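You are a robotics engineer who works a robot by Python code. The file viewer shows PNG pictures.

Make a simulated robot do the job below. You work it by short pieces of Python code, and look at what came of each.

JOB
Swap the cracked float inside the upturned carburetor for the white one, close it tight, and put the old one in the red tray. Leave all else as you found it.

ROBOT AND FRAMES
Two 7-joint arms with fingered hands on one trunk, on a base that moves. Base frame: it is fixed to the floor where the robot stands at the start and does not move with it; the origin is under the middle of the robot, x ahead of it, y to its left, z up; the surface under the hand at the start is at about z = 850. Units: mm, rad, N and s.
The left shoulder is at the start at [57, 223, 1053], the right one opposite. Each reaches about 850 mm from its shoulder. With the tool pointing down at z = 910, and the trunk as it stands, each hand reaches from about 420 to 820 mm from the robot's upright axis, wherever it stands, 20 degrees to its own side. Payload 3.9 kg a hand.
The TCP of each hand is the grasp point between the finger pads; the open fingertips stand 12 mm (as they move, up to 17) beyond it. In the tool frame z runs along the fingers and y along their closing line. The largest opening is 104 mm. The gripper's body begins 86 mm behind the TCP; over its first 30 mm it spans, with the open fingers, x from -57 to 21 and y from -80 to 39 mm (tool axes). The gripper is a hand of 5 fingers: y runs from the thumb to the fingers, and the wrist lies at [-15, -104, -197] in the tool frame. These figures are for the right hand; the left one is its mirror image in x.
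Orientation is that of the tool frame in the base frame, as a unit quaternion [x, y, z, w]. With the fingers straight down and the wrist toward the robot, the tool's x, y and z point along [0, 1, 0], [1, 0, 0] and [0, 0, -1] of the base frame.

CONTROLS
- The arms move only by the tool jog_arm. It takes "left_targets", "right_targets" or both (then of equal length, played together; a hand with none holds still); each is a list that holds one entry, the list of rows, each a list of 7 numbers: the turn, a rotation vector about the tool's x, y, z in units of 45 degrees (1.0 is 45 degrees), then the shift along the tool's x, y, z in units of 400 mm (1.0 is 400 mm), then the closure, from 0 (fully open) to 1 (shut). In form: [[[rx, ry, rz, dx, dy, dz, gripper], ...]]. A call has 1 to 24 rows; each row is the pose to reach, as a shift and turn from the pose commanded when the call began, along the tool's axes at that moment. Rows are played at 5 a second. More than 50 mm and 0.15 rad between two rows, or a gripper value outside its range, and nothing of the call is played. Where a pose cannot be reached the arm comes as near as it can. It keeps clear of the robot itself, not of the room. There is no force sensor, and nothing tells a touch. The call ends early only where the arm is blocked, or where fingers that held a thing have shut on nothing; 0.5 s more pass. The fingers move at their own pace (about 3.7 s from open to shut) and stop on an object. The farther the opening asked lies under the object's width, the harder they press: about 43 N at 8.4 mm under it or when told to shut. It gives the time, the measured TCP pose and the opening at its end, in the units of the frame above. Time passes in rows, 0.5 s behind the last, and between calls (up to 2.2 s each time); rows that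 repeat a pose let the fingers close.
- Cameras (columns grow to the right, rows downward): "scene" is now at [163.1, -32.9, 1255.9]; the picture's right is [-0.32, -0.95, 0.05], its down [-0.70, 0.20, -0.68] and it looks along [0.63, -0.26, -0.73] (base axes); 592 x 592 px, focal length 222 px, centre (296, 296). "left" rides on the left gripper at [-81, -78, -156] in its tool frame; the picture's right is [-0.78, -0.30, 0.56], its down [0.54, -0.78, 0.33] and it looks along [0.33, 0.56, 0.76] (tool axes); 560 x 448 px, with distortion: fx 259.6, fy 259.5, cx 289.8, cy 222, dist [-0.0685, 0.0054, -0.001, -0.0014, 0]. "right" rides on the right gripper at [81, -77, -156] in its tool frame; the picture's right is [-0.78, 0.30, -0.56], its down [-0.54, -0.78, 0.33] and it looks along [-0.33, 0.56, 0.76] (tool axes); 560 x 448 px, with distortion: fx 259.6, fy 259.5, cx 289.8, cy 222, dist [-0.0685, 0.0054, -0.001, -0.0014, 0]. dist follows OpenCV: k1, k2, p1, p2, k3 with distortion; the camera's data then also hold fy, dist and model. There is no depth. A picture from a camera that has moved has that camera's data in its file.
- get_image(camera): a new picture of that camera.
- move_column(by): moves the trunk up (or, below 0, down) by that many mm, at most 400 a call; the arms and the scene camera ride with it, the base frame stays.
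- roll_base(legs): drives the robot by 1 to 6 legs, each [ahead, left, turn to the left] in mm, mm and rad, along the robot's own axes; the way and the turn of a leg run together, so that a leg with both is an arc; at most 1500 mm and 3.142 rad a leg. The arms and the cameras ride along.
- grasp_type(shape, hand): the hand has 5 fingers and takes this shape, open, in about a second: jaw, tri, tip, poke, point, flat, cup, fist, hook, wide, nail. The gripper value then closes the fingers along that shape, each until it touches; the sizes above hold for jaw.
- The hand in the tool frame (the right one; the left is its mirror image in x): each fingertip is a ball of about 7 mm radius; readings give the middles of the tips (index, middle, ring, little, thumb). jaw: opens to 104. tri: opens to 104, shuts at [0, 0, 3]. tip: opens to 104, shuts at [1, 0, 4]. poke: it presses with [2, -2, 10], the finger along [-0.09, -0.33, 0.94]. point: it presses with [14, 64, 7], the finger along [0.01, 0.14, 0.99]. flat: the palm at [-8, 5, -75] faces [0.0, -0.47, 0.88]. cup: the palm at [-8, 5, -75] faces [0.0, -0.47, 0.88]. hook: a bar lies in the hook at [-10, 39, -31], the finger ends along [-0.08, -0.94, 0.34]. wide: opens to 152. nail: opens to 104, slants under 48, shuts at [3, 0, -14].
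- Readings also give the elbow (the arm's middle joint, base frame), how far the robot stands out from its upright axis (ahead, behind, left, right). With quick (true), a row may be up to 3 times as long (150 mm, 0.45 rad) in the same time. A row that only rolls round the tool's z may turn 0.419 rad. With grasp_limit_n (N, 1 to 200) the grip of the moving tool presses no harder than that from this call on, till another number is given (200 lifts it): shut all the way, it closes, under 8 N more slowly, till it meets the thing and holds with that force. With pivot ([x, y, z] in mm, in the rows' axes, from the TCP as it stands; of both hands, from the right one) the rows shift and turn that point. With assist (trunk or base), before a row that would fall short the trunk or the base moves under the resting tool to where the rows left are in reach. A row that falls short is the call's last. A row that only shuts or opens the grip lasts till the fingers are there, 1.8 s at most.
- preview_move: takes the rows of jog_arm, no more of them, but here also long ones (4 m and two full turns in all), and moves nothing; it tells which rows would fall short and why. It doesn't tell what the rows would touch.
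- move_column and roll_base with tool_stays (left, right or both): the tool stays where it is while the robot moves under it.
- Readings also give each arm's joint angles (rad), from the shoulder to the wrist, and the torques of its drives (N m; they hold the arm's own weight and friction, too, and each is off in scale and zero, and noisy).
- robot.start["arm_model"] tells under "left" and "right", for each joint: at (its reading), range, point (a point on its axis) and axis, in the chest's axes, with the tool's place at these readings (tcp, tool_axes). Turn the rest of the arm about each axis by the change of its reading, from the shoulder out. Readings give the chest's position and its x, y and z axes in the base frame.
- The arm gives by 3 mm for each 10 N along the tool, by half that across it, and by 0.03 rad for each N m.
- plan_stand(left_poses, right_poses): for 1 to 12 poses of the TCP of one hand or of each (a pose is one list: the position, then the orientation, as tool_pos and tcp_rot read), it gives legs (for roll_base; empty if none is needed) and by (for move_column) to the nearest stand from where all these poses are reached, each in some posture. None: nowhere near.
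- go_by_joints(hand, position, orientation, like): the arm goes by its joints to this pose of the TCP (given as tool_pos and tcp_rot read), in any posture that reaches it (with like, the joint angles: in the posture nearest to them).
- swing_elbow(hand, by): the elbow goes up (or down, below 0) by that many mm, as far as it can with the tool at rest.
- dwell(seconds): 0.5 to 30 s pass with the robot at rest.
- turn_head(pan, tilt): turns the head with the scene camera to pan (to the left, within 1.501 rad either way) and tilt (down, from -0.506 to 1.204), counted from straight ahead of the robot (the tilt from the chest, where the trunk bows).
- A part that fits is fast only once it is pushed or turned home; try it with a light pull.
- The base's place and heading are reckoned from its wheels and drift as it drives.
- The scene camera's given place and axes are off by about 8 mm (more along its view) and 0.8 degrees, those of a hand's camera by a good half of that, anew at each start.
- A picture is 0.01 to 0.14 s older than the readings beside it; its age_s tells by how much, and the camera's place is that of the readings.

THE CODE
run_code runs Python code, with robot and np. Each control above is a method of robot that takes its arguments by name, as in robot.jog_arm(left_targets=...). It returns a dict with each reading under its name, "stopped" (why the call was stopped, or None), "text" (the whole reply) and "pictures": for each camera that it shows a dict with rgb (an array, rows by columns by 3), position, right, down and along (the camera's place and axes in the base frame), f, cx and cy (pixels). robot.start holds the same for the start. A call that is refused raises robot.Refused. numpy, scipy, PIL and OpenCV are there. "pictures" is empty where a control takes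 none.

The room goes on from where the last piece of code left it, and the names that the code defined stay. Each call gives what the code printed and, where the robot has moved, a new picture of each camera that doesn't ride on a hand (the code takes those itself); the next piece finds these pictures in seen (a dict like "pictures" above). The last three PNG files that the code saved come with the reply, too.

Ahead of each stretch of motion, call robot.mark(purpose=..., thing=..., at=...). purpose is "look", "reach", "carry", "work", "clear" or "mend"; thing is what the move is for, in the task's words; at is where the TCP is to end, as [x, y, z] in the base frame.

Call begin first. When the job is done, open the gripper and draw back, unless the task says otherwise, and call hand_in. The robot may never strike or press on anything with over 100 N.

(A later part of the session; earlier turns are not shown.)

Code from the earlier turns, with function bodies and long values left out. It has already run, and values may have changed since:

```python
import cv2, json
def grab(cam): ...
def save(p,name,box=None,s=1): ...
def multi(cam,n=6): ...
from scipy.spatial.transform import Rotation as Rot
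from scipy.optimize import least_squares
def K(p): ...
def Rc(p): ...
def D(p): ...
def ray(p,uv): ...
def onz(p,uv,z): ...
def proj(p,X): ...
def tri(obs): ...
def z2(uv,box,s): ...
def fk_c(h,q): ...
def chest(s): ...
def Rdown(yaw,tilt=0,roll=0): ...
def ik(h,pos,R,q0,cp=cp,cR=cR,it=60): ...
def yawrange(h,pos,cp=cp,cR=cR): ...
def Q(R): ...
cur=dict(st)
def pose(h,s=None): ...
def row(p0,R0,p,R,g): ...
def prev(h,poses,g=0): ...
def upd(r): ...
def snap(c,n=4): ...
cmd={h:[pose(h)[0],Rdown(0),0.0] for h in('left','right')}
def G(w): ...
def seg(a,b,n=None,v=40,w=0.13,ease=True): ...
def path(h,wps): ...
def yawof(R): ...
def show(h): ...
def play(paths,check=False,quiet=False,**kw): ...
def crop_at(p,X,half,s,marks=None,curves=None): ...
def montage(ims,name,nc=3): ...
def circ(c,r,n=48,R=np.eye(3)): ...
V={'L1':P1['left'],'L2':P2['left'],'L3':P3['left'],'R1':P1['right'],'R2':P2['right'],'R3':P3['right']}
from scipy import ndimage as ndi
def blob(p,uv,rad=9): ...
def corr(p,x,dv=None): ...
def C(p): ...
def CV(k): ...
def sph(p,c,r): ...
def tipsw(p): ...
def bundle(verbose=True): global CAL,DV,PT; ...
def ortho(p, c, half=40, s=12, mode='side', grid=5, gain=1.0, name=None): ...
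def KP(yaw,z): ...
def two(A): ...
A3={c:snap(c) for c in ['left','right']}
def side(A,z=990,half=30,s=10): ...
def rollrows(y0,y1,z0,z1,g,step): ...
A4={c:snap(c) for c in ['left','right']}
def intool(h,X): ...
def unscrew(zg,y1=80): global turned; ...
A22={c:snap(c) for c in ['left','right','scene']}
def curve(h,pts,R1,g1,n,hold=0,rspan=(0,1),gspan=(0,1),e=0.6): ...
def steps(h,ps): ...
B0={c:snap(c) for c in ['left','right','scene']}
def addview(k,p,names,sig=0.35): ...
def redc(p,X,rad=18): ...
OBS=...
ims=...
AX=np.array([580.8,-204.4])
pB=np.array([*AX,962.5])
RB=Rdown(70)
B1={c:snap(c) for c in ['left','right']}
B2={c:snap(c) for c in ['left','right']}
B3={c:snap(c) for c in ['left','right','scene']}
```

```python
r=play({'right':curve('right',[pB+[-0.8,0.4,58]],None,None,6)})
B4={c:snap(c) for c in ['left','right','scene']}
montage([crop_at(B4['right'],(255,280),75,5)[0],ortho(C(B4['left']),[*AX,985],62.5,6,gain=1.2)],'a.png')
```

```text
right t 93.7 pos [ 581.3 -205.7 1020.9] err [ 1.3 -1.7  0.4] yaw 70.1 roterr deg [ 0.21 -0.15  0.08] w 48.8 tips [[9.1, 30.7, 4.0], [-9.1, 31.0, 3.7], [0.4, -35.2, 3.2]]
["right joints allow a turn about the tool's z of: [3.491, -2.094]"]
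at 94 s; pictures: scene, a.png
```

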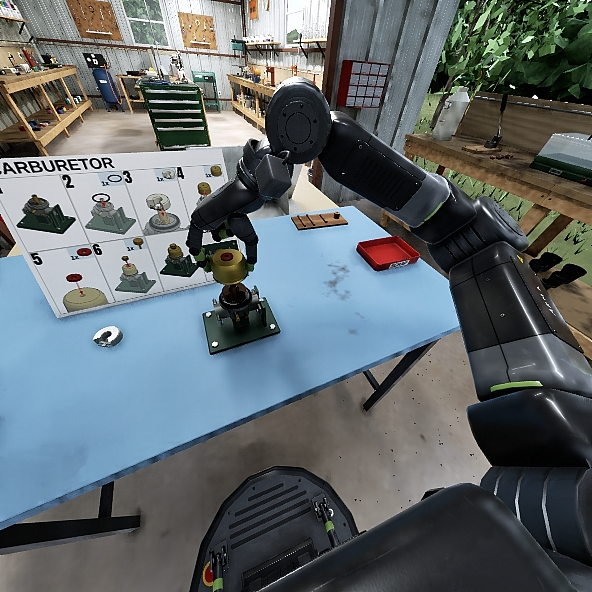

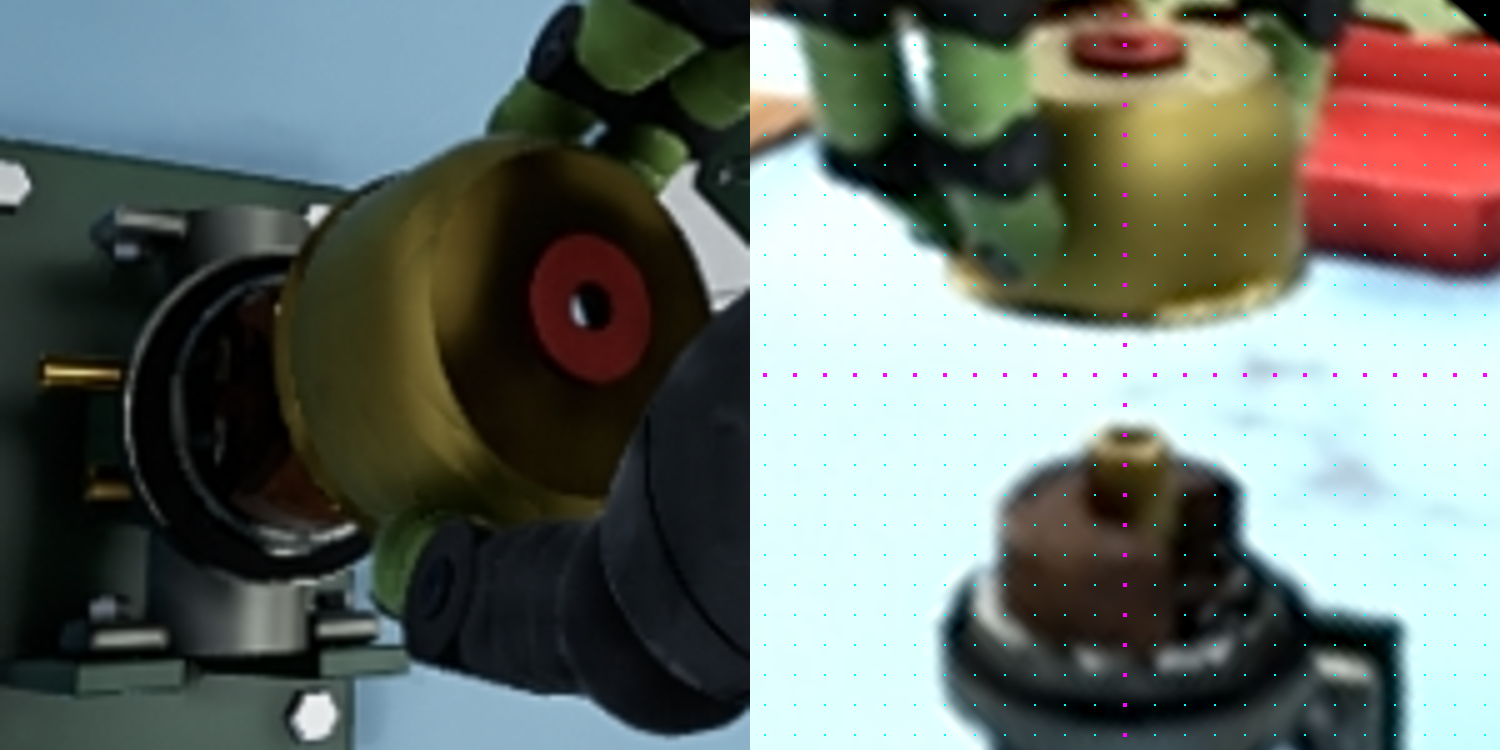

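```python
pT=np.array([565,-400,873.5])
robot.mark(purpose='carry',thing='carburetor float bowl: set on the table',at=pT.tolist())
ps=curve('right',[[570,-340,1030],[565,-400,1010],pT+[0,0,7]],None,None,15,e=0.9)
print(steps('right',ps))
r=play({'right':ps})
B5={c:snap(c) for c in ['left','right','scene']};print(cur['right_joint torques'])
save(B5['right'],'a.png',s=2)
crop_at(B5['scene'],pT,30,12)[0].save('b.png')
ortho(C(B5['right']),[*AX,955],40,12,gain=1.9,name='c.png')
```

```text
(np.float64(36.36704877287282), 0.0)
right t 97.9 pos [ 566.4 -401.1  882.2] err [ 1.4 -1.1  1.7] yaw 69.9 roterr deg [-0.34  0.06 -0.15] w 48.8 tips [[9.1, 30.7, 4.0], [-9.1, 31.0, 3.7], [0.4, -35.2, 3.2]]
["right joints allow a turn about the tool's z of: [3.316, -2.793]"]
[17.24, 1.3, 7.02, 0.51, 0.37, 0.89, 0.04]
at 98 s; pictures: scene, a.png, b.png, c.png
```

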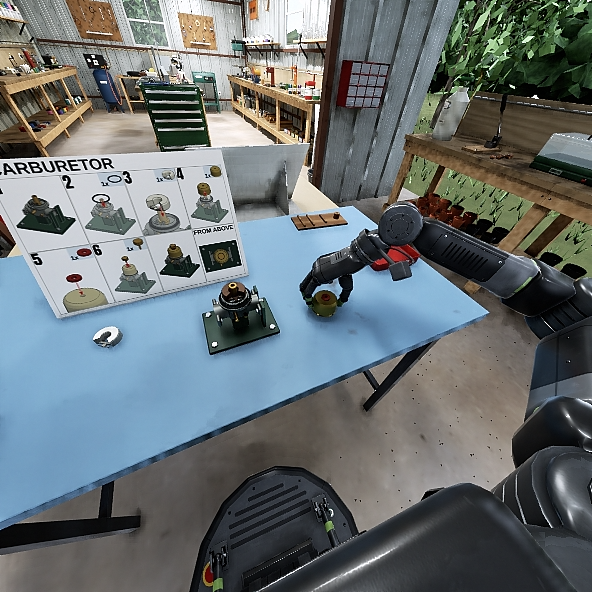

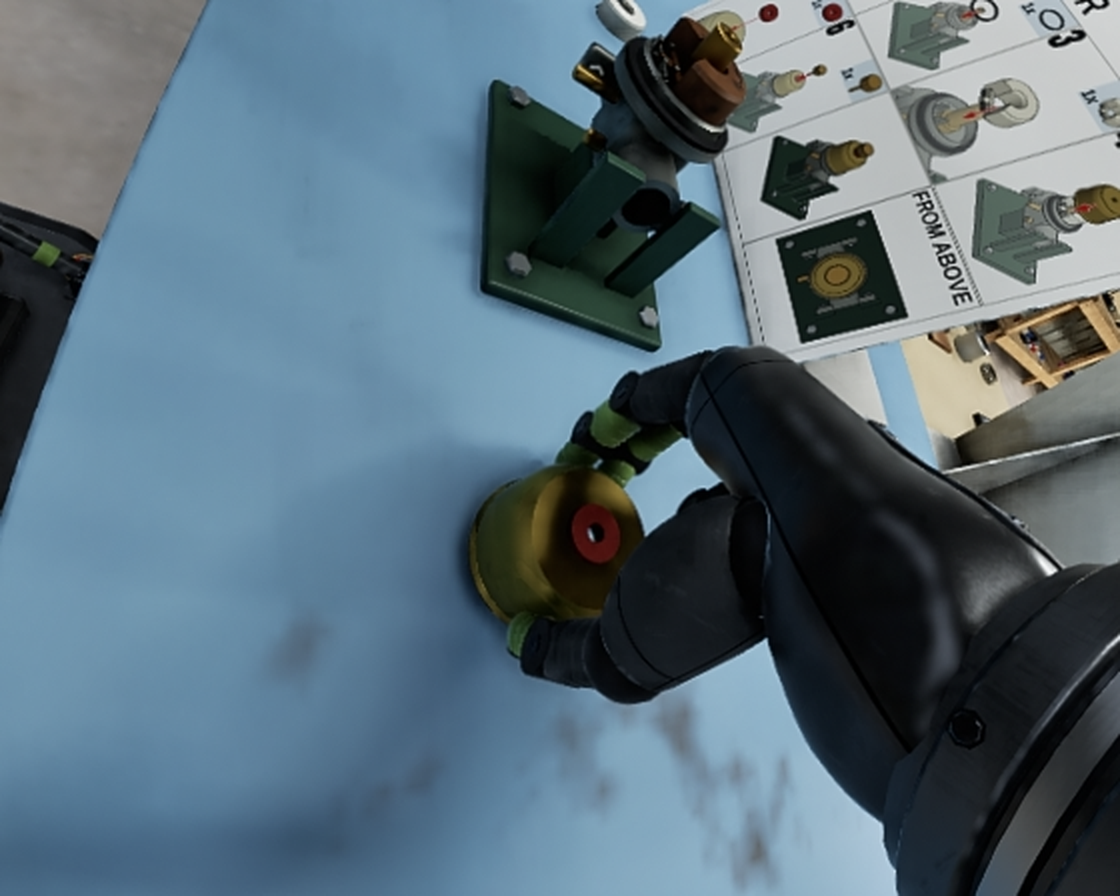

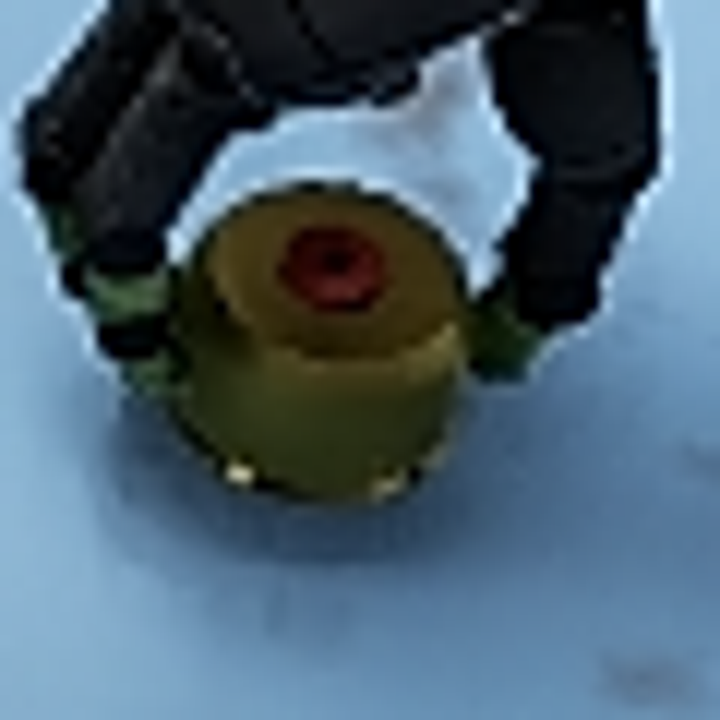

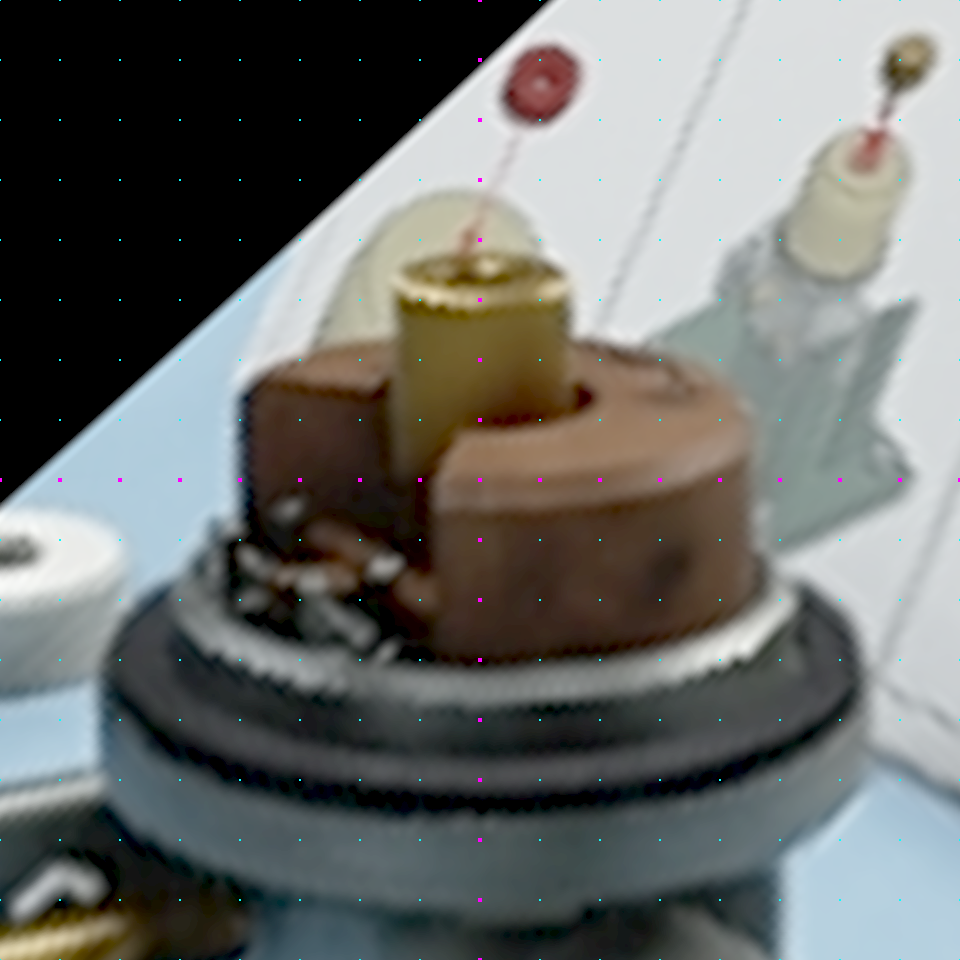

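```python
r=play({'right':[[pT+[0,0,dz],RB,G(46)] for dz in(3.5,0.5,-1.5,-2.5)]})
B6={c:snap(c) for c in ['right']};print(cur['right_joint torques'])
montage([crop_at(a['right'],(275,275),60,5)[0] for a in(B2,B5,B6)],'a.png')
```

```text
right t 99.0 pos [ 567.7 -399.5  870.6] err [ 2.7  0.5 -0.4] yaw 69.9 roterr deg [-0.34  0.06 -0.15] w 48.8 tips [[9.1, 30.7, 4.0], [-9.1, 31.0, 3.7], [1.1, -34.9, 3.0]]
["right joints allow a turn about the tool's z of: [2.967, -2.793]"]
[16.29, 1.5, 6.93, 0.46, 0.38, 0.96, -0.05]
at 99 s; pictures: scene, a.png
```

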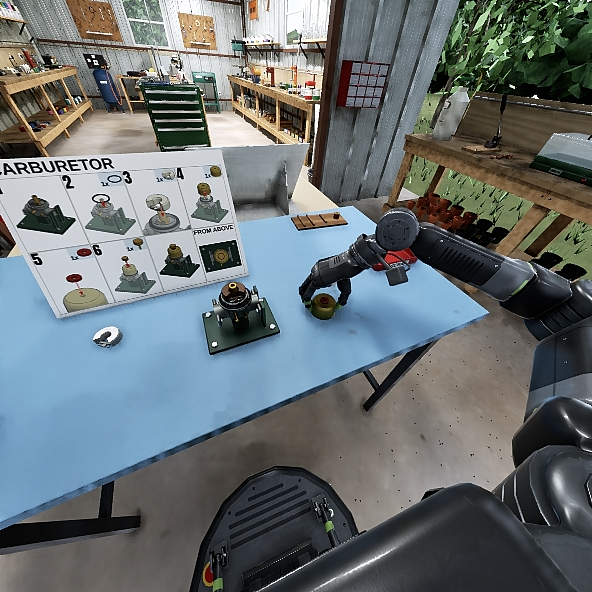

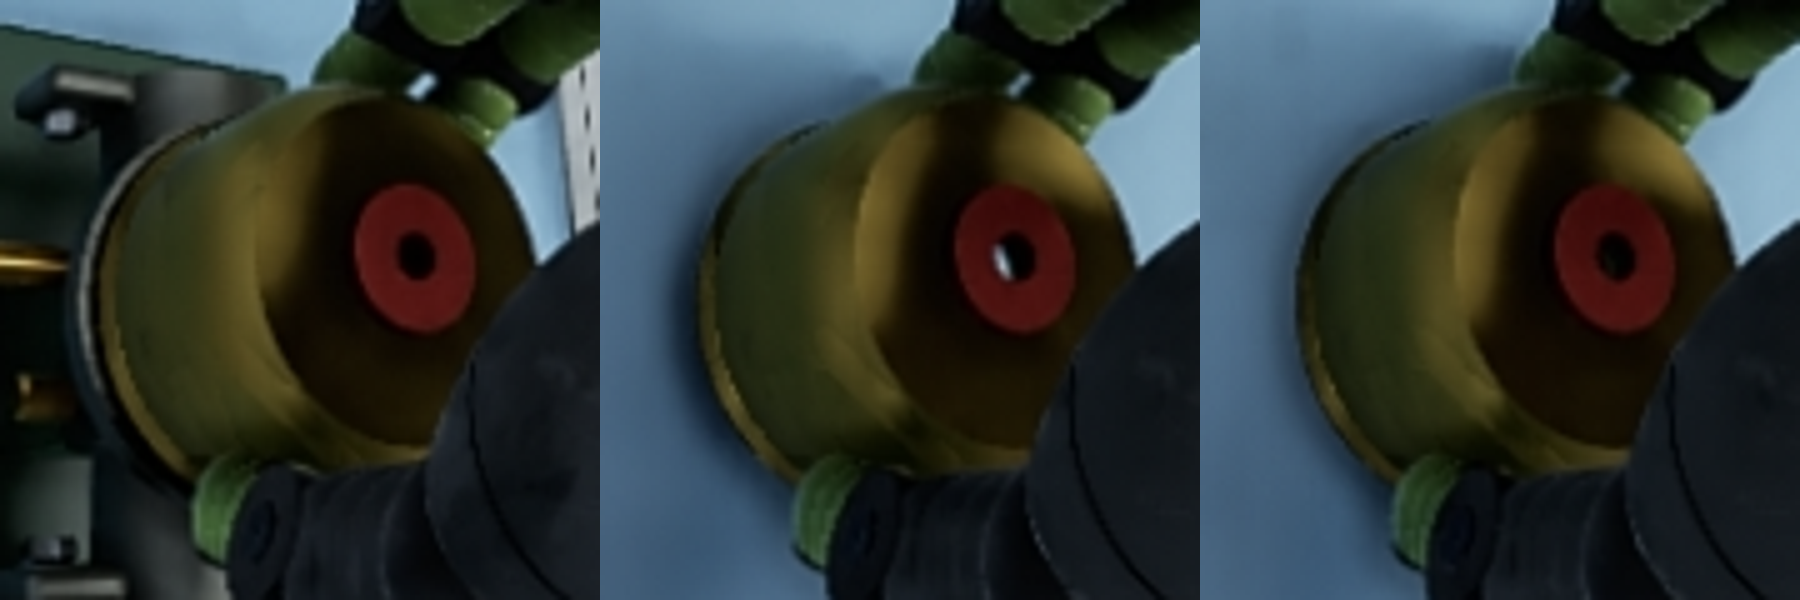

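```python
r=play({'right':[[pT+[0,0,dz],RB,G(46)] for dz in(-4,-5)]})
B7={c:snap(c) for c in ['right']};print(cur['right_joint torques'])
montage([crop_at(a['right'],(275,275),60,5)[0] for a in(B6,B7)],'a.png')
```

```text
right t 99.6 pos [ 566.6 -398.7  869.4] err [1.6 1.3 0.9] yaw 69.9 roterr deg [-0.25 -0.07 -0.15] w 48.8 tips [[9.1, 30.7, 4.0], [-9.1, 31.0, 3.7], [1.1, -34.9, 3.0]]
["right joints allow a turn about the tool's z of: [2.967, -2.793]"]
[15.28, 2.27, 6.57, 0.56, 0.31, 0.75, -0.11]
at 100 s; pictures: scene, a.png
```

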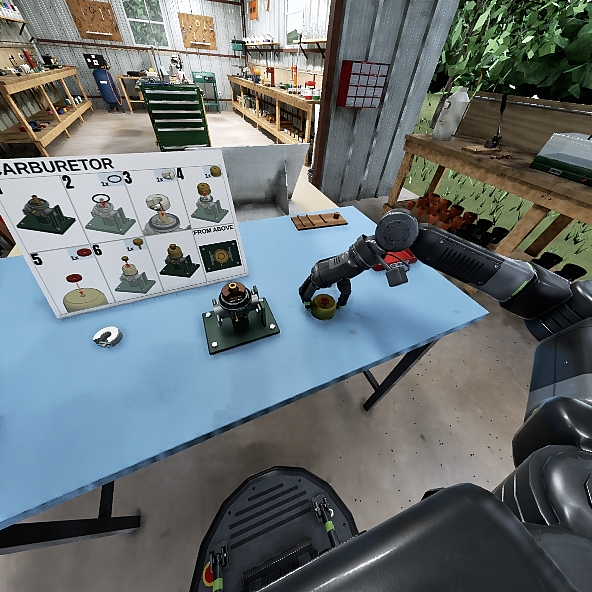

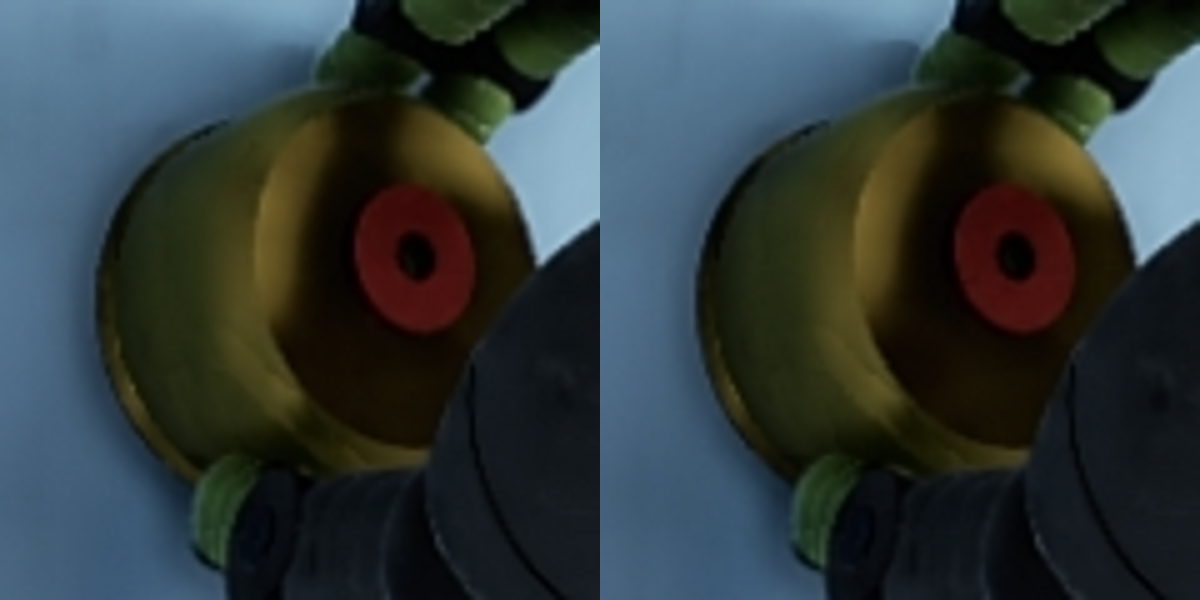

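```python
def shift(a,b,box):
    g=lambda p:cv2.cvtColor(p['rgb'],cv2.COLOR_RGB2GRAY)[box[1]:box[3],box[0]:box[2]].astype(np.float32)
    A_,B_=g(a),g(b);s,_=cv2.phaseCorrelate(A_,B_);W=np.float32([[1,0,s[0]],[0,1,s[1]]])
    _,W=cv2.findTransformECC(A_,B_,W,cv2.MOTION_TRANSLATION);return W[:,2]
box=(235,105,285,160)
print(shift(B5['right'],B6['right'],box),shift(B6['right'],B7['right'],box))
p=C(B6['right']);print('per mm down',proj(p,PT['FR']+[0,0,1])-proj(p,PT['FR']))
box=(120,295,180,350)
print(shift(B5['right'],B6['right'],box),shift(B6['right'],B7['right'],box))
X=onz(p,(148,322),850);print(proj(p,X+[0,0,1])-proj(p,X))
```

```text
[ 4.5  -5.62] [ 0.67 -0.69]
per mm down [[ 0.55 -0.66]]
[0.81 2.37] [ 0.85 -0.08]
[[ 0.23 -0.03]]
at 100 s; pictures: none, as the robot has not moved
```

```python
pTm=pose('right')[0].copy();cmdT=[x.copy() if hasattr(x,'copy') else x for x in cmd['right']]
robot.mark(purpose='clear',thing='carburetor float bowl',at=(pT+[0,0,40]).tolist())
r=play({'right':[[pT+[0,0,-5],RB,G(74)]]})
B8={c:snap(c) for c in ['right']}
yc=np.degrees(np.arctan2(*(PT['FL']+PT['BL']-PT['FR']-PT['BR'])[[1,0]]));print(yc)
RF=Rdown(yc);pF=np.array([*AX,959.])
robot.mark(purpose='reach',thing='cracked float',at=pF.tolist())
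ps=curve('right',[pT+[0,0,90],pT+[0,0,170],[*AX,1060],[*AX,992]],RF,G(62),13,rspan=(0.25,0.9),gspan=(0.4,1),e=0.7)
print(steps('right',ps),np.array([p[0] for p in ps]))
r=play({'right':ps})
F0={c:snap(c) for c in ['left','right','scene']}
save(F0['right'],'a.png',s=2)
ortho(C(F0['right']),[*AX,961.5],40,12,'top',gain=1.7,name='b.png')
montage([crop_at(a['right'],(275,275),60,5)[0] for a in(B7,B8)],'c.png')
```

```text
right t 101.1 pos [ 567.4 -400.1  867.3] err [ 2.4 -0.1 -1.2] yaw 69.9 roterr deg [-0.34  0.06 -0.15] w 74.3 tips [[8.4, 44.1, 4.0], [-9.2, 44.2, 4.0], [-0.3, -44.8, 2.9]]
["right joints allow a turn about the tool's z of: [2.967, -2.793]"]
94.231401880255
(np.float64(41.91213038088074), 0.05591694736163962) [[ 565.   -399.99  876.63]
 [ 565.01 -399.88  888.6 ]
 [ 565.07 -399.16  907.34]
 [ 565.34 -395.82  934.07]
 [ 566.22 -384.93  966.86]
 [ 568.18 -360.61  998.43]
 [ 571.07 -324.8  1020.01]
 [ 574.2  -286.06 1029.58]
 [ 576.99 -251.6  1029.23]
 [ 579.06 -225.9  1021.73]
 [ 580.26 -211.09 1010.51]
 [ 580.71 -205.51 1000.03]
 [ 580.8  -204.4   992.  ]]
right t 105.1 pos [ 581.6 -204.5  991.5] err [ 0.8 -0.1 -0.5] yaw 94.0 roterr deg [ 0.   -0.11 -0.22] w 62.5 tips [[9.7, 37.8, 4.9], [-9.0, 37.9, 3.8], [0.1, -39.3, 3.3]]
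["right joints allow a turn about the tool's z of: [3.84, -2.094]"]
at 105 s; pictures: scene, a.png, b.png, c.png
```

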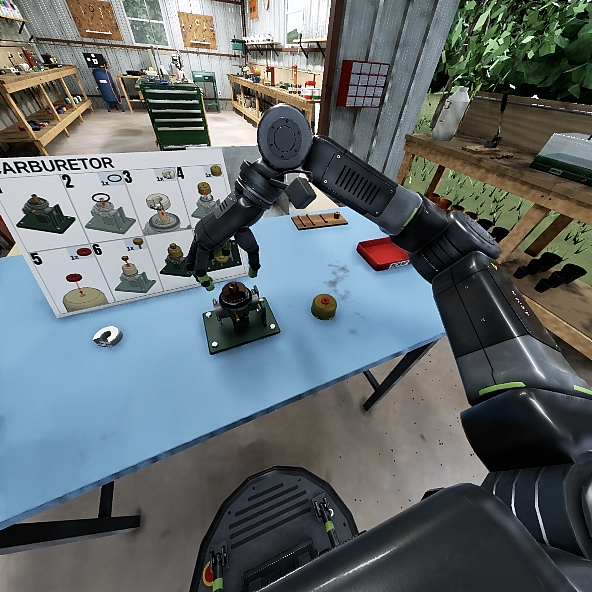

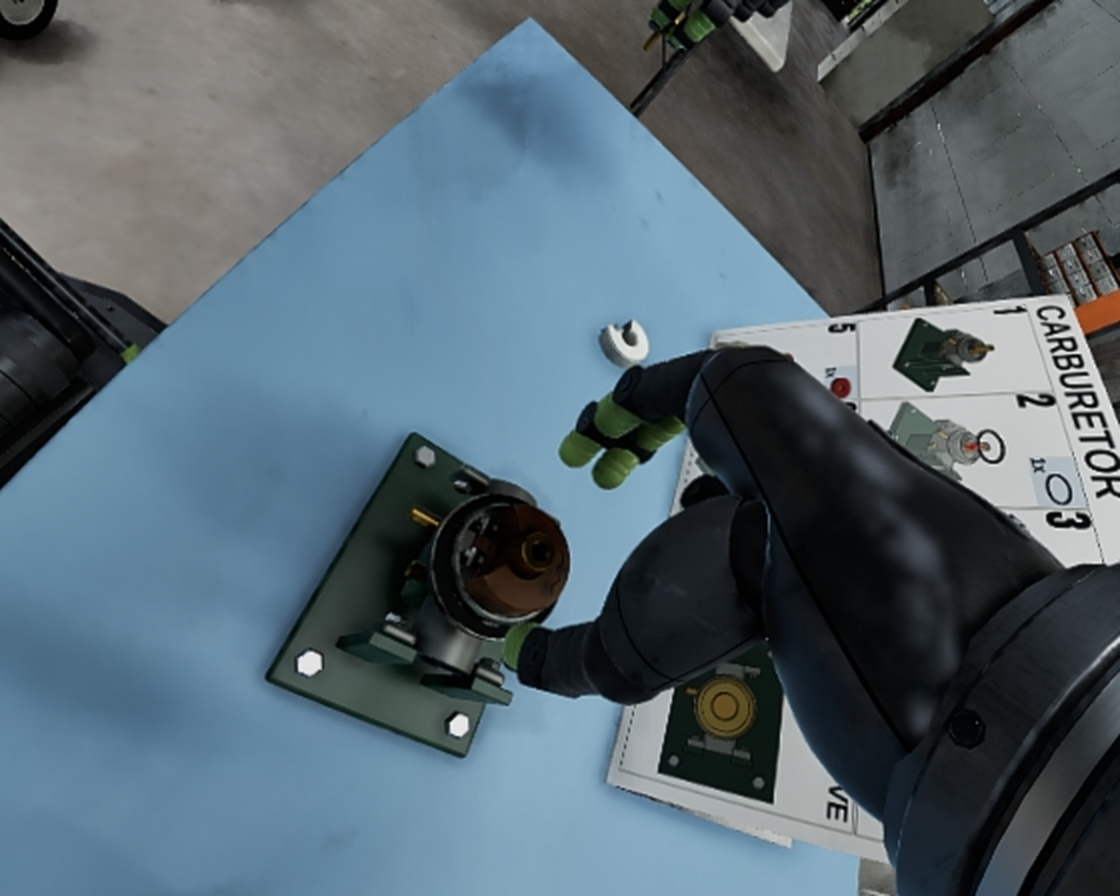

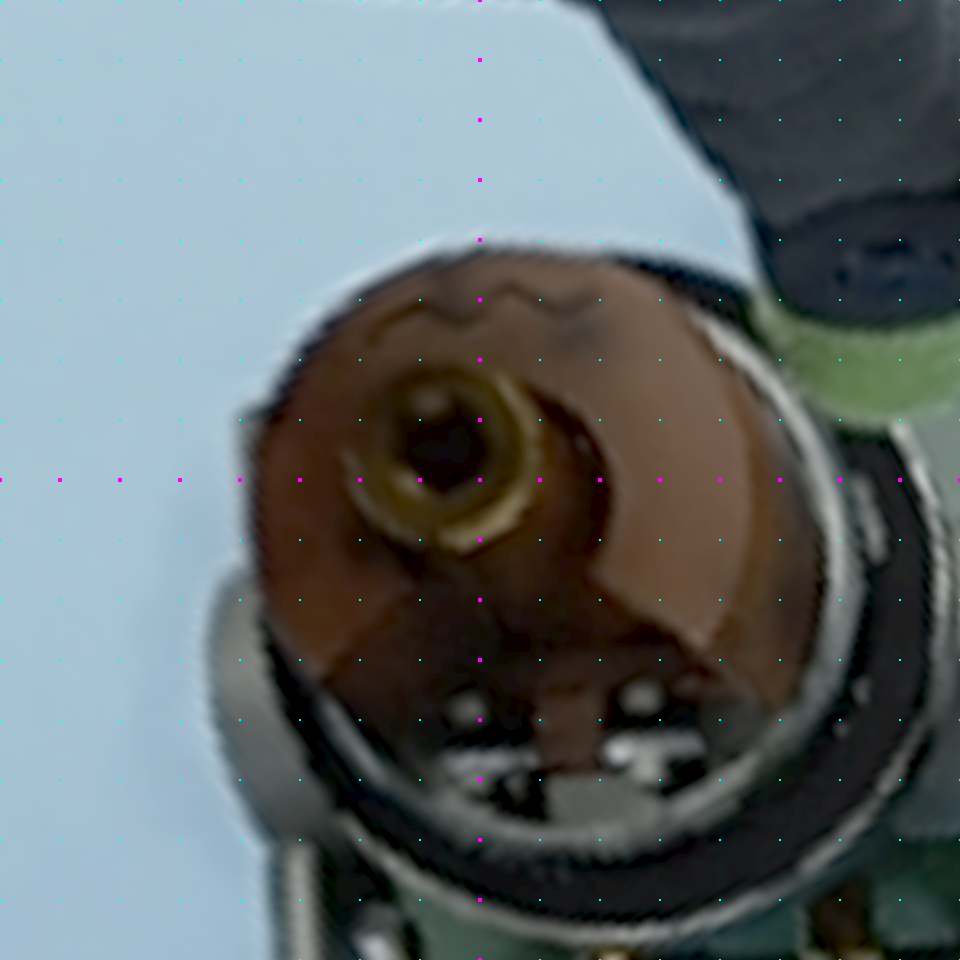

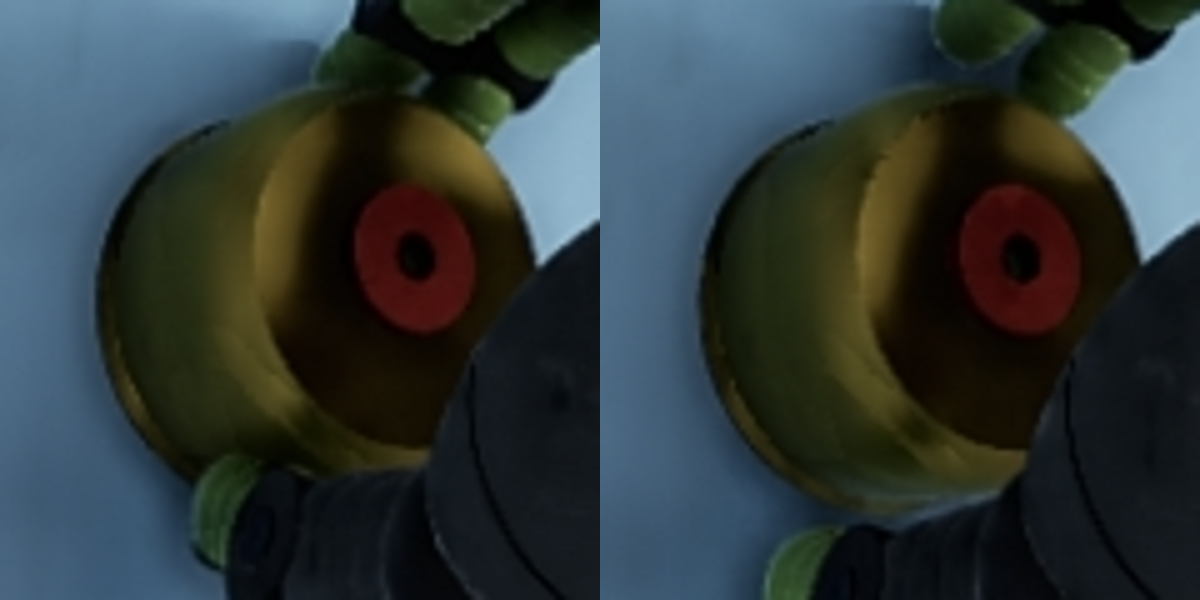

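```python
addview('R5',F0['right'],['FL','FR','BR'])
V['R6']=B5['right'];OBS+=[('R6','FR',np.array([519,263])/2-.5,.6),('R6','BR',np.array([649,315])/2-.5,.6),('R6','FL',np.array([521,95])/2-.5,.6)]
def unortho(p,c,half,s,xy,mode='top'):
    c=np.array(c,float)
    if mode=='side':
        d=c-p['position'];d[2]=0;d/=np.linalg.norm(d);ex=np.cross(d,[0,0,1.]);ey=np.array([0,0,-1.])
    else: ex=np.array([0,-1.,0]);ey=np.array([-1.,0,0])
    return proj(p,c+(xy[0]/s-half)*ex+(xy[1]/s-half)*ey)[0]
u5=lambda xy:unortho(C(F0['right']),[*AX,961.5],40,12,xy)
u6=lambda xy:unortho(C(B5['right']),[*AX,955],40,12,xy,'side')
for n,a,b,s in [('post',(442,452),(483,281),.4),('fcR',(708,645),(455,438),.7),('fcL',(322,680),(262,388),.9)]:
    OBS+=[('R5',n,u5(a),s),('R6',n,u6(b),s)]
bundle()
ortho(CV('R5'),[*AX,961],40,12,'top',gain=1.7,name='b.png')
ortho(CV('R6'),[*AX,955],40,12,gain=1.9,name='c.png')
```

```text
R5 FL [-2.4  -0.51] 58
R5 FR [-3.38 -0.08] 104
R5 BR [-2.76  0.63] 74
left [-2.49 -1.54  3.3 ] [-0.03 -0.4  -0.04] sd [0.7  0.57 0.61]
right [ 0.21  0.33 -0.61] [-0.13 -0.87 -0.09] sd [0.81 0.66 0.66]
BL [ 617.4  -140.61  865.89] [0.31 0.33 0.61]
BR [ 626.51 -262.85  865.86] [0.33 0.32 0.61]
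FL [ 535.52 -146.94  865.82] [0.3  0.31 0.61]
FR [ 544.69 -269.25  865.82] [0.31 0.29 0.59]
fcL [ 566.59 -190.4   961.59] [0.81 1.23 1.16]
fcR [ 568.36 -224.19  965.97] [0.69 0.85 0.95]
knob [ 580.77 -204.3   994.68] [0.32 0.33 0.59]
post [ 580.63 -205.37  972.62] [0.58 0.71 0.8 ]
sBL [701.52 157.69 860.15] [2.91 6.4  4.08]
sBR [ 738.68 -252.06  852.05] [1.57 0.9  3.45]
sTR [ 888.88 -241.64 1115.47] [2.89 1.16 1.68]
sock [ 975.99 -638.48  879.08] [5.32 4.72 4.86]
tc [ 437.39 -820.32  845.77] [1.92 6.24 5.42]
washer [ 580.48 -204.14  978.17] [0.41 0.42 0.71]
rms 0.598809011681069 [('R2', 'sBL', array([-0.88,  2.15]))]
L1 [ 0.    0.05 -0.42] [ 0.01 -0.    0.03]
L2 [-0.23 -0.66  0.35] [-0.1   0.07  0.03]
L3 [ 0.07  0.01 -0.68] [ 0.03 -0.11 -0.03]
L4 [ 0.03 -0.02  0.14] [ 0.04 -0.01 -0.02]
L5 [-0.31  0.21  0.24] [ 0.04  0.01 -0.04]
L6 [-0.37 -0.32 -0.07] [-0.04  0.05  0.05]
L7 [-0.04  0.07 -0.24] [ 0.09  0.04 -0.01]
R1 [ 0.07 -0.14  0.15] [-0.03 -0.02 -0.07]
R2 [0.11 0.04 0.05] [-0.05  0.   -0.02]
R3 [-0.21 -0.12 -0.39] [-0.05  0.06  0.08]
R4 [-0.06  0.    0.22] [-0.01  0.05 -0.02]
R5 [1.62 0.63 0.1 ] [ 0.07 -0.06  0.02]
R6 [0.02 0.22 0.45] [ 0.05 -0.03  0.02]
at 105 s; pictures: b.png, c.png
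```

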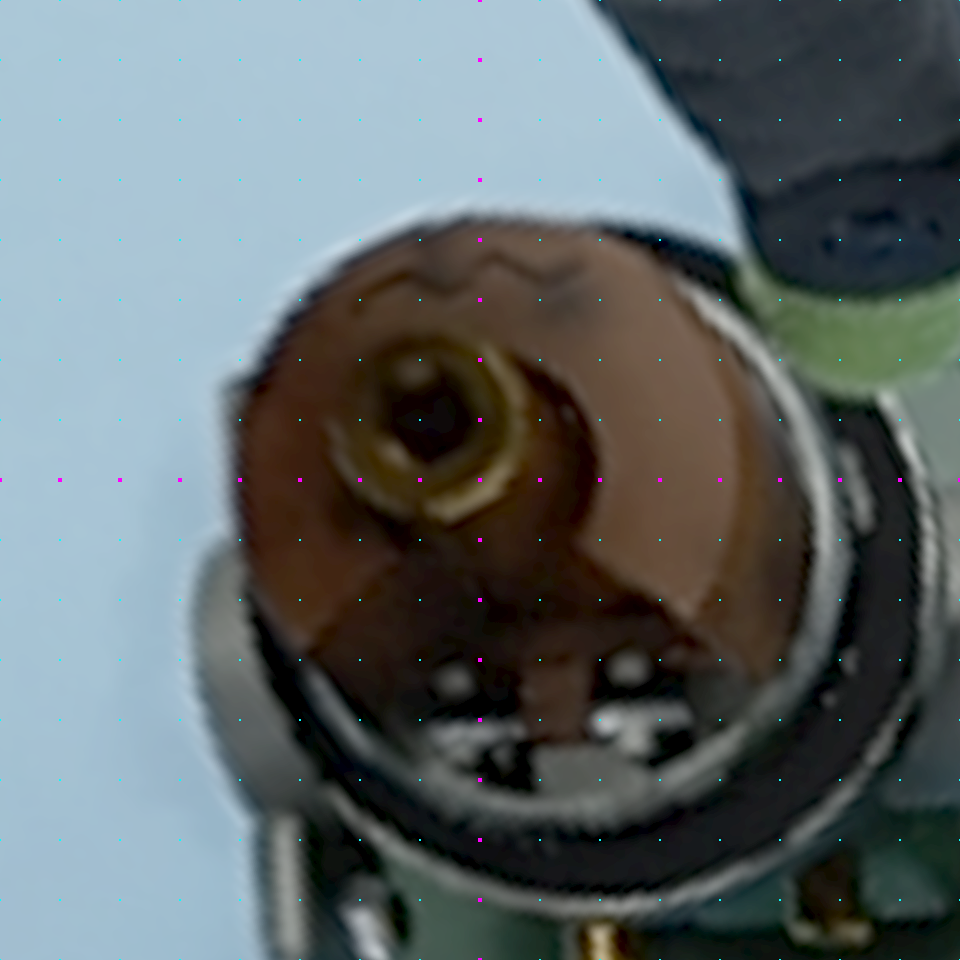

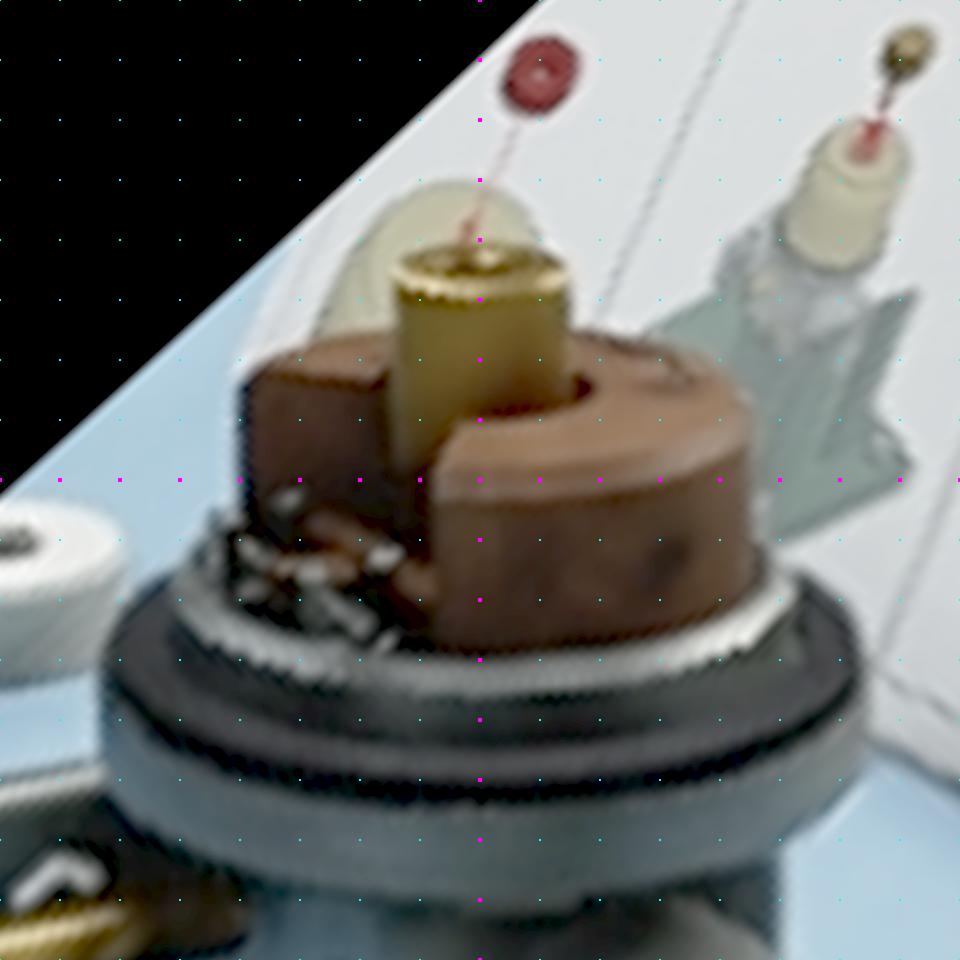

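```python
AX=np.array([580.8,-204.9])
def reg(p,names,verbose=True):
    ob=[]
    for n in names:
        s0=proj(C(p),PT[n])[0];c,ar=blob(p,s0,11);c,ar=blob(p,c,11)
        if 25<ar<190 and np.linalg.norm(c-s0)<6: ob.append((n,c))
        else: print('skip',n,ar,c-s0)
    def res(d):
        q=corr(p,CAL[p['hand']],d);return np.r_[np.ravel([(proj(q,PT[n])[0]-c)/0.25 for n,c in ob]),d[:3]/1.0,d[3:]/0.002]
    s=least_squares(res,np.zeros(6),x_scale=[1,1,1,.003,.003,.003]);q=corr(p,CAL[p['hand']],s.x)
    q['tp']=p['tp']+s.x[:3];q['tR']=Rot.from_rotvec(s.x[3:]).as_matrix()@p['tR']
    if verbose: print('reg',p['hand'],q['tp'],'d',s.x[:3],np.degrees(s.x[3:]),'res',s.fun[:-6]*.25)
    return q
cmd['right'][0]+=np.array([1.5,0,0])
pF=np.array([*AX,960.])
r=play({'right':curve('right',[pF],None,G(55),4)})
F1={c:snap(c) for c in ['left','right']}
q=reg(F1['right'],['FL','FR','BR'])
ortho(q,[*AX,962.5],40,12,'top',gain=1.7,name='b.png')
ortho(C(F1['left']),[*AX,955],50,8,gain=1.2,name='c.png')
```

```text
right t 106.5 pos [ 581.1 -204.2  959.9] err [ 0.3  0.7 -0.1] yaw 94.4 roterr deg [-0.12  0.11  0.13] w 56.4 tips [[9.7, 35.5, 4.0], [-8.7, 34.9, 4.0], [0.2, -36.3, 2.9]]
["right joints allow a turn about the tool's z of: [3.84, -2.269]"]
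reg right [ 581.26 -204.96  959.65] d [ 0.16 -0.76 -0.25] [0.02 0.02 0.01] res [ 0.17 -0.02 -0.06  0.24 -0.11 -0.21]
at 106 s; pictures: scene, b.png, c.png
```

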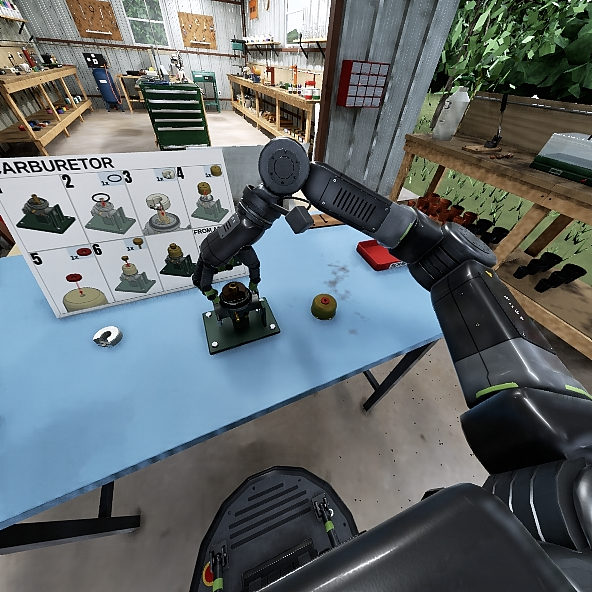

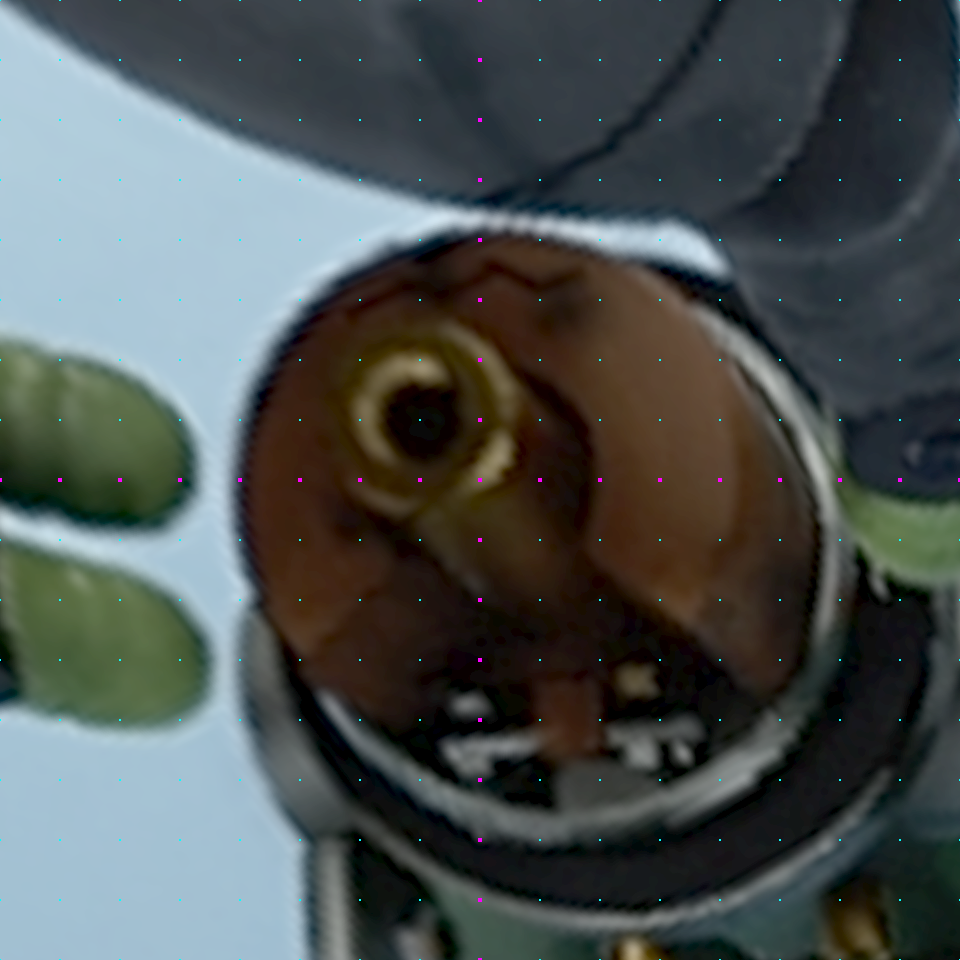

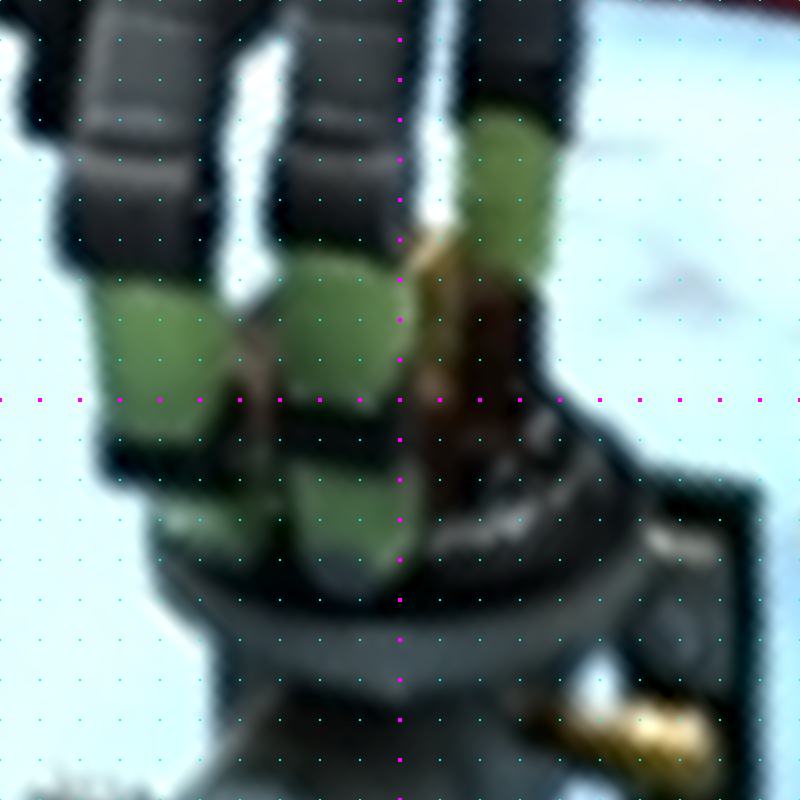

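```python
r=play({'right':[[pF,RF,G(32)]]},grasp_limit_n=15)
F2={c:snap(c,6) for c in ['right']};q2=reg(F2['right'],['FL','FR','BR']);print(cur['right_joint torques'])
robot.mark(purpose='carry',thing='cracked float: lift off the post',at=(pF+[0,0,50]).tolist())
r=play({'right':[[pF+[0,0,dz],RF,G(32)] for dz in(1.5,3.5,6)]})
F3={c:snap(c,6) for c in ['right']};q3=reg(F3['right'],['FL','FR','BR']);print(cur['right_joint torques'])
def gam(p,g=1.7):
    q=dict(p);q['rgb']=(255*(p['rgb']/255.)**(1/g)).astype(np.uint8);return q
montage([crop_at(gam(a['right']),(275,275),50,6)[0] for a in(F1,F2,F3)],'a.png')
```

```text
right t 107.8 pos [ 581.1 -204.2  960.1] err [0.3 0.7 0.1] yaw 94.4 roterr deg [-0.12  0.11  0.13] w 36.8 tips [[9.2, 24.7, 3.5], [-9.7, 24.4, 4.0], [-0.2, -27.1, 2.0]]
["right joints allow a turn about the tool's z of: [3.84, -2.269]"]
reg right [ 581.28 -204.87  959.8 ] d [ 0.18 -0.67 -0.3 ] [0.   0.01 0.02] res [ 0.09  0.01 -0.05  0.18 -0.04 -0.17]
[23.62, -0.01, 6.98, 0.03, 0.46, 0.82, -0.03]
right t 108.9 pos [ 581.3 -203.6  965.6] err [ 0.5  1.3 -0.4] yaw 94.4 roterr deg [-0.12  0.11  0.13] w 36.6 tips [[9.2, 24.7, 3.5], [-9.7, 24.4, 4.0], [-0.2, -27.1, 2.0]]
["right joints allow a turn about the tool's z of: [3.84, -2.269]"]
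reg right [ 580.24 -204.69  964.35] d [-1.06 -1.09 -1.25] [-0.01  0.03  0.03] res [ 0.01  0.06 -0.03  0.15 -0.09 -0.18]
[24.42, -0.53, 7.09, 0.05, 0.5, 0.75, 0.03]
at 109 s; pictures: scene, a.png
```

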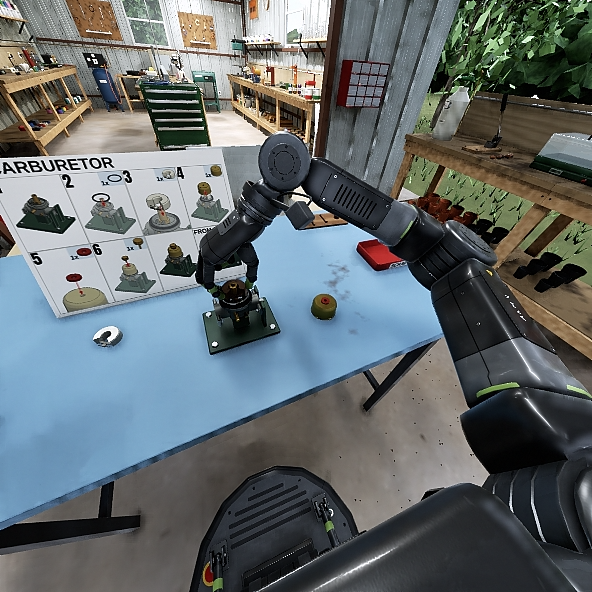

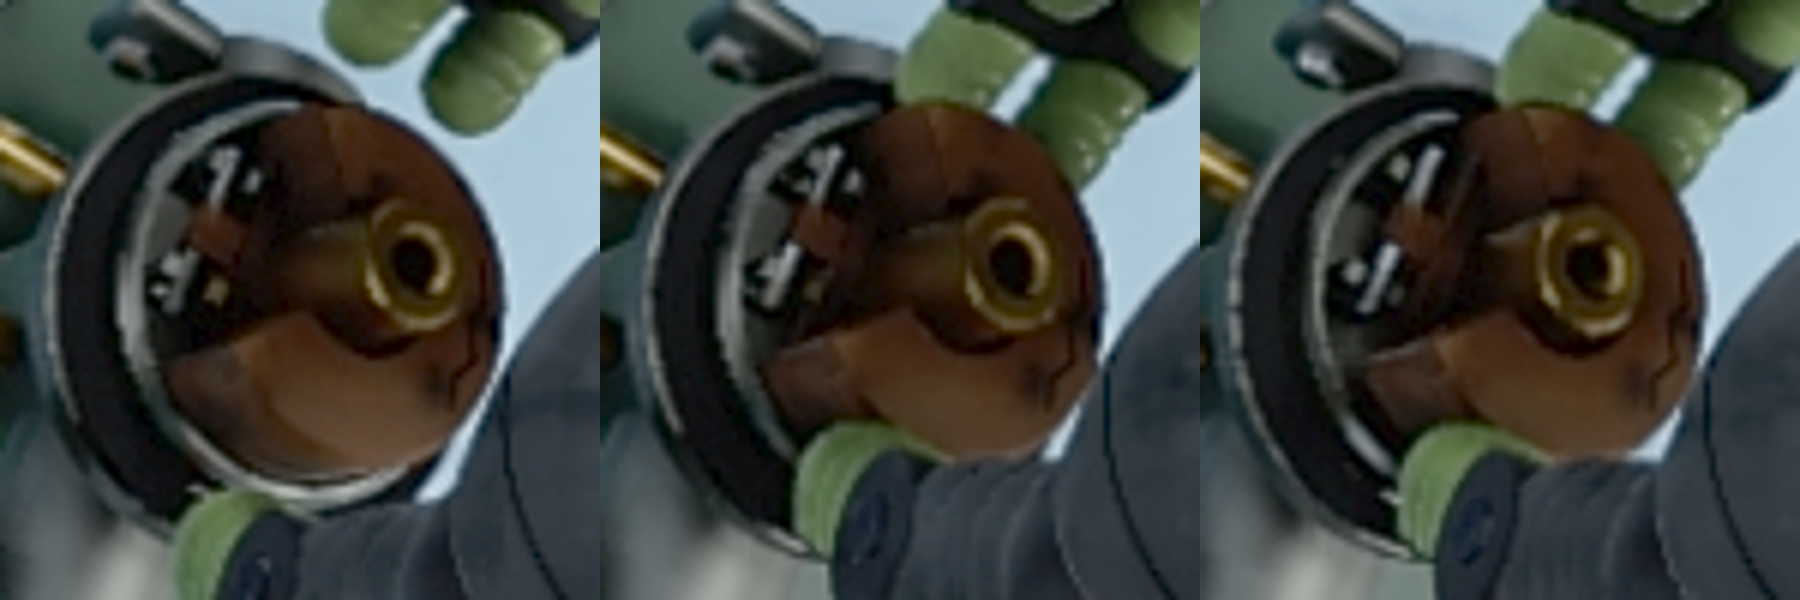

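```python
r=play({'right':curve('right',[pF+[0.3,0,46]],None,None,6,e=0.5)})
F4={c:snap(c,6) for c in ['right','left']};q4=reg(F4['right'],['FL','FR','BR'])
montage([crop_at(gam(F4['right']),(260,275),60,6)[0],ortho(C(F4['left']),[*AX,975],60,6,gain=1.2)],'a.png')
montage([ortho(CV(k),[715,-670,878],110,2.6,'top',grid=20) for k in('L2','R1','R2')],'b.png')
```

```text
right t 110.6 pos [ 581.  -205.5 1005.4] err [-0.1 -0.6 -0.6] yaw 94.5 roterr deg [-0.01  0.23  0.24] w 36.6 tips [[9.2, 24.7, 3.5], [-9.7, 24.4, 4.0], [-0.2, -27.1, 2.0]]
["right joints allow a turn about the tool's z of: [3.84, -2.094]"]
reg right [ 581.84 -204.75 1005.08] d [ 0.84  0.75 -0.32] [ 0.04 -0.02  0.03] res [ 0.11  0.06 -0.01  0.18 -0.04 -0.25]
at 111 s; pictures: scene, a.png, b.png
```

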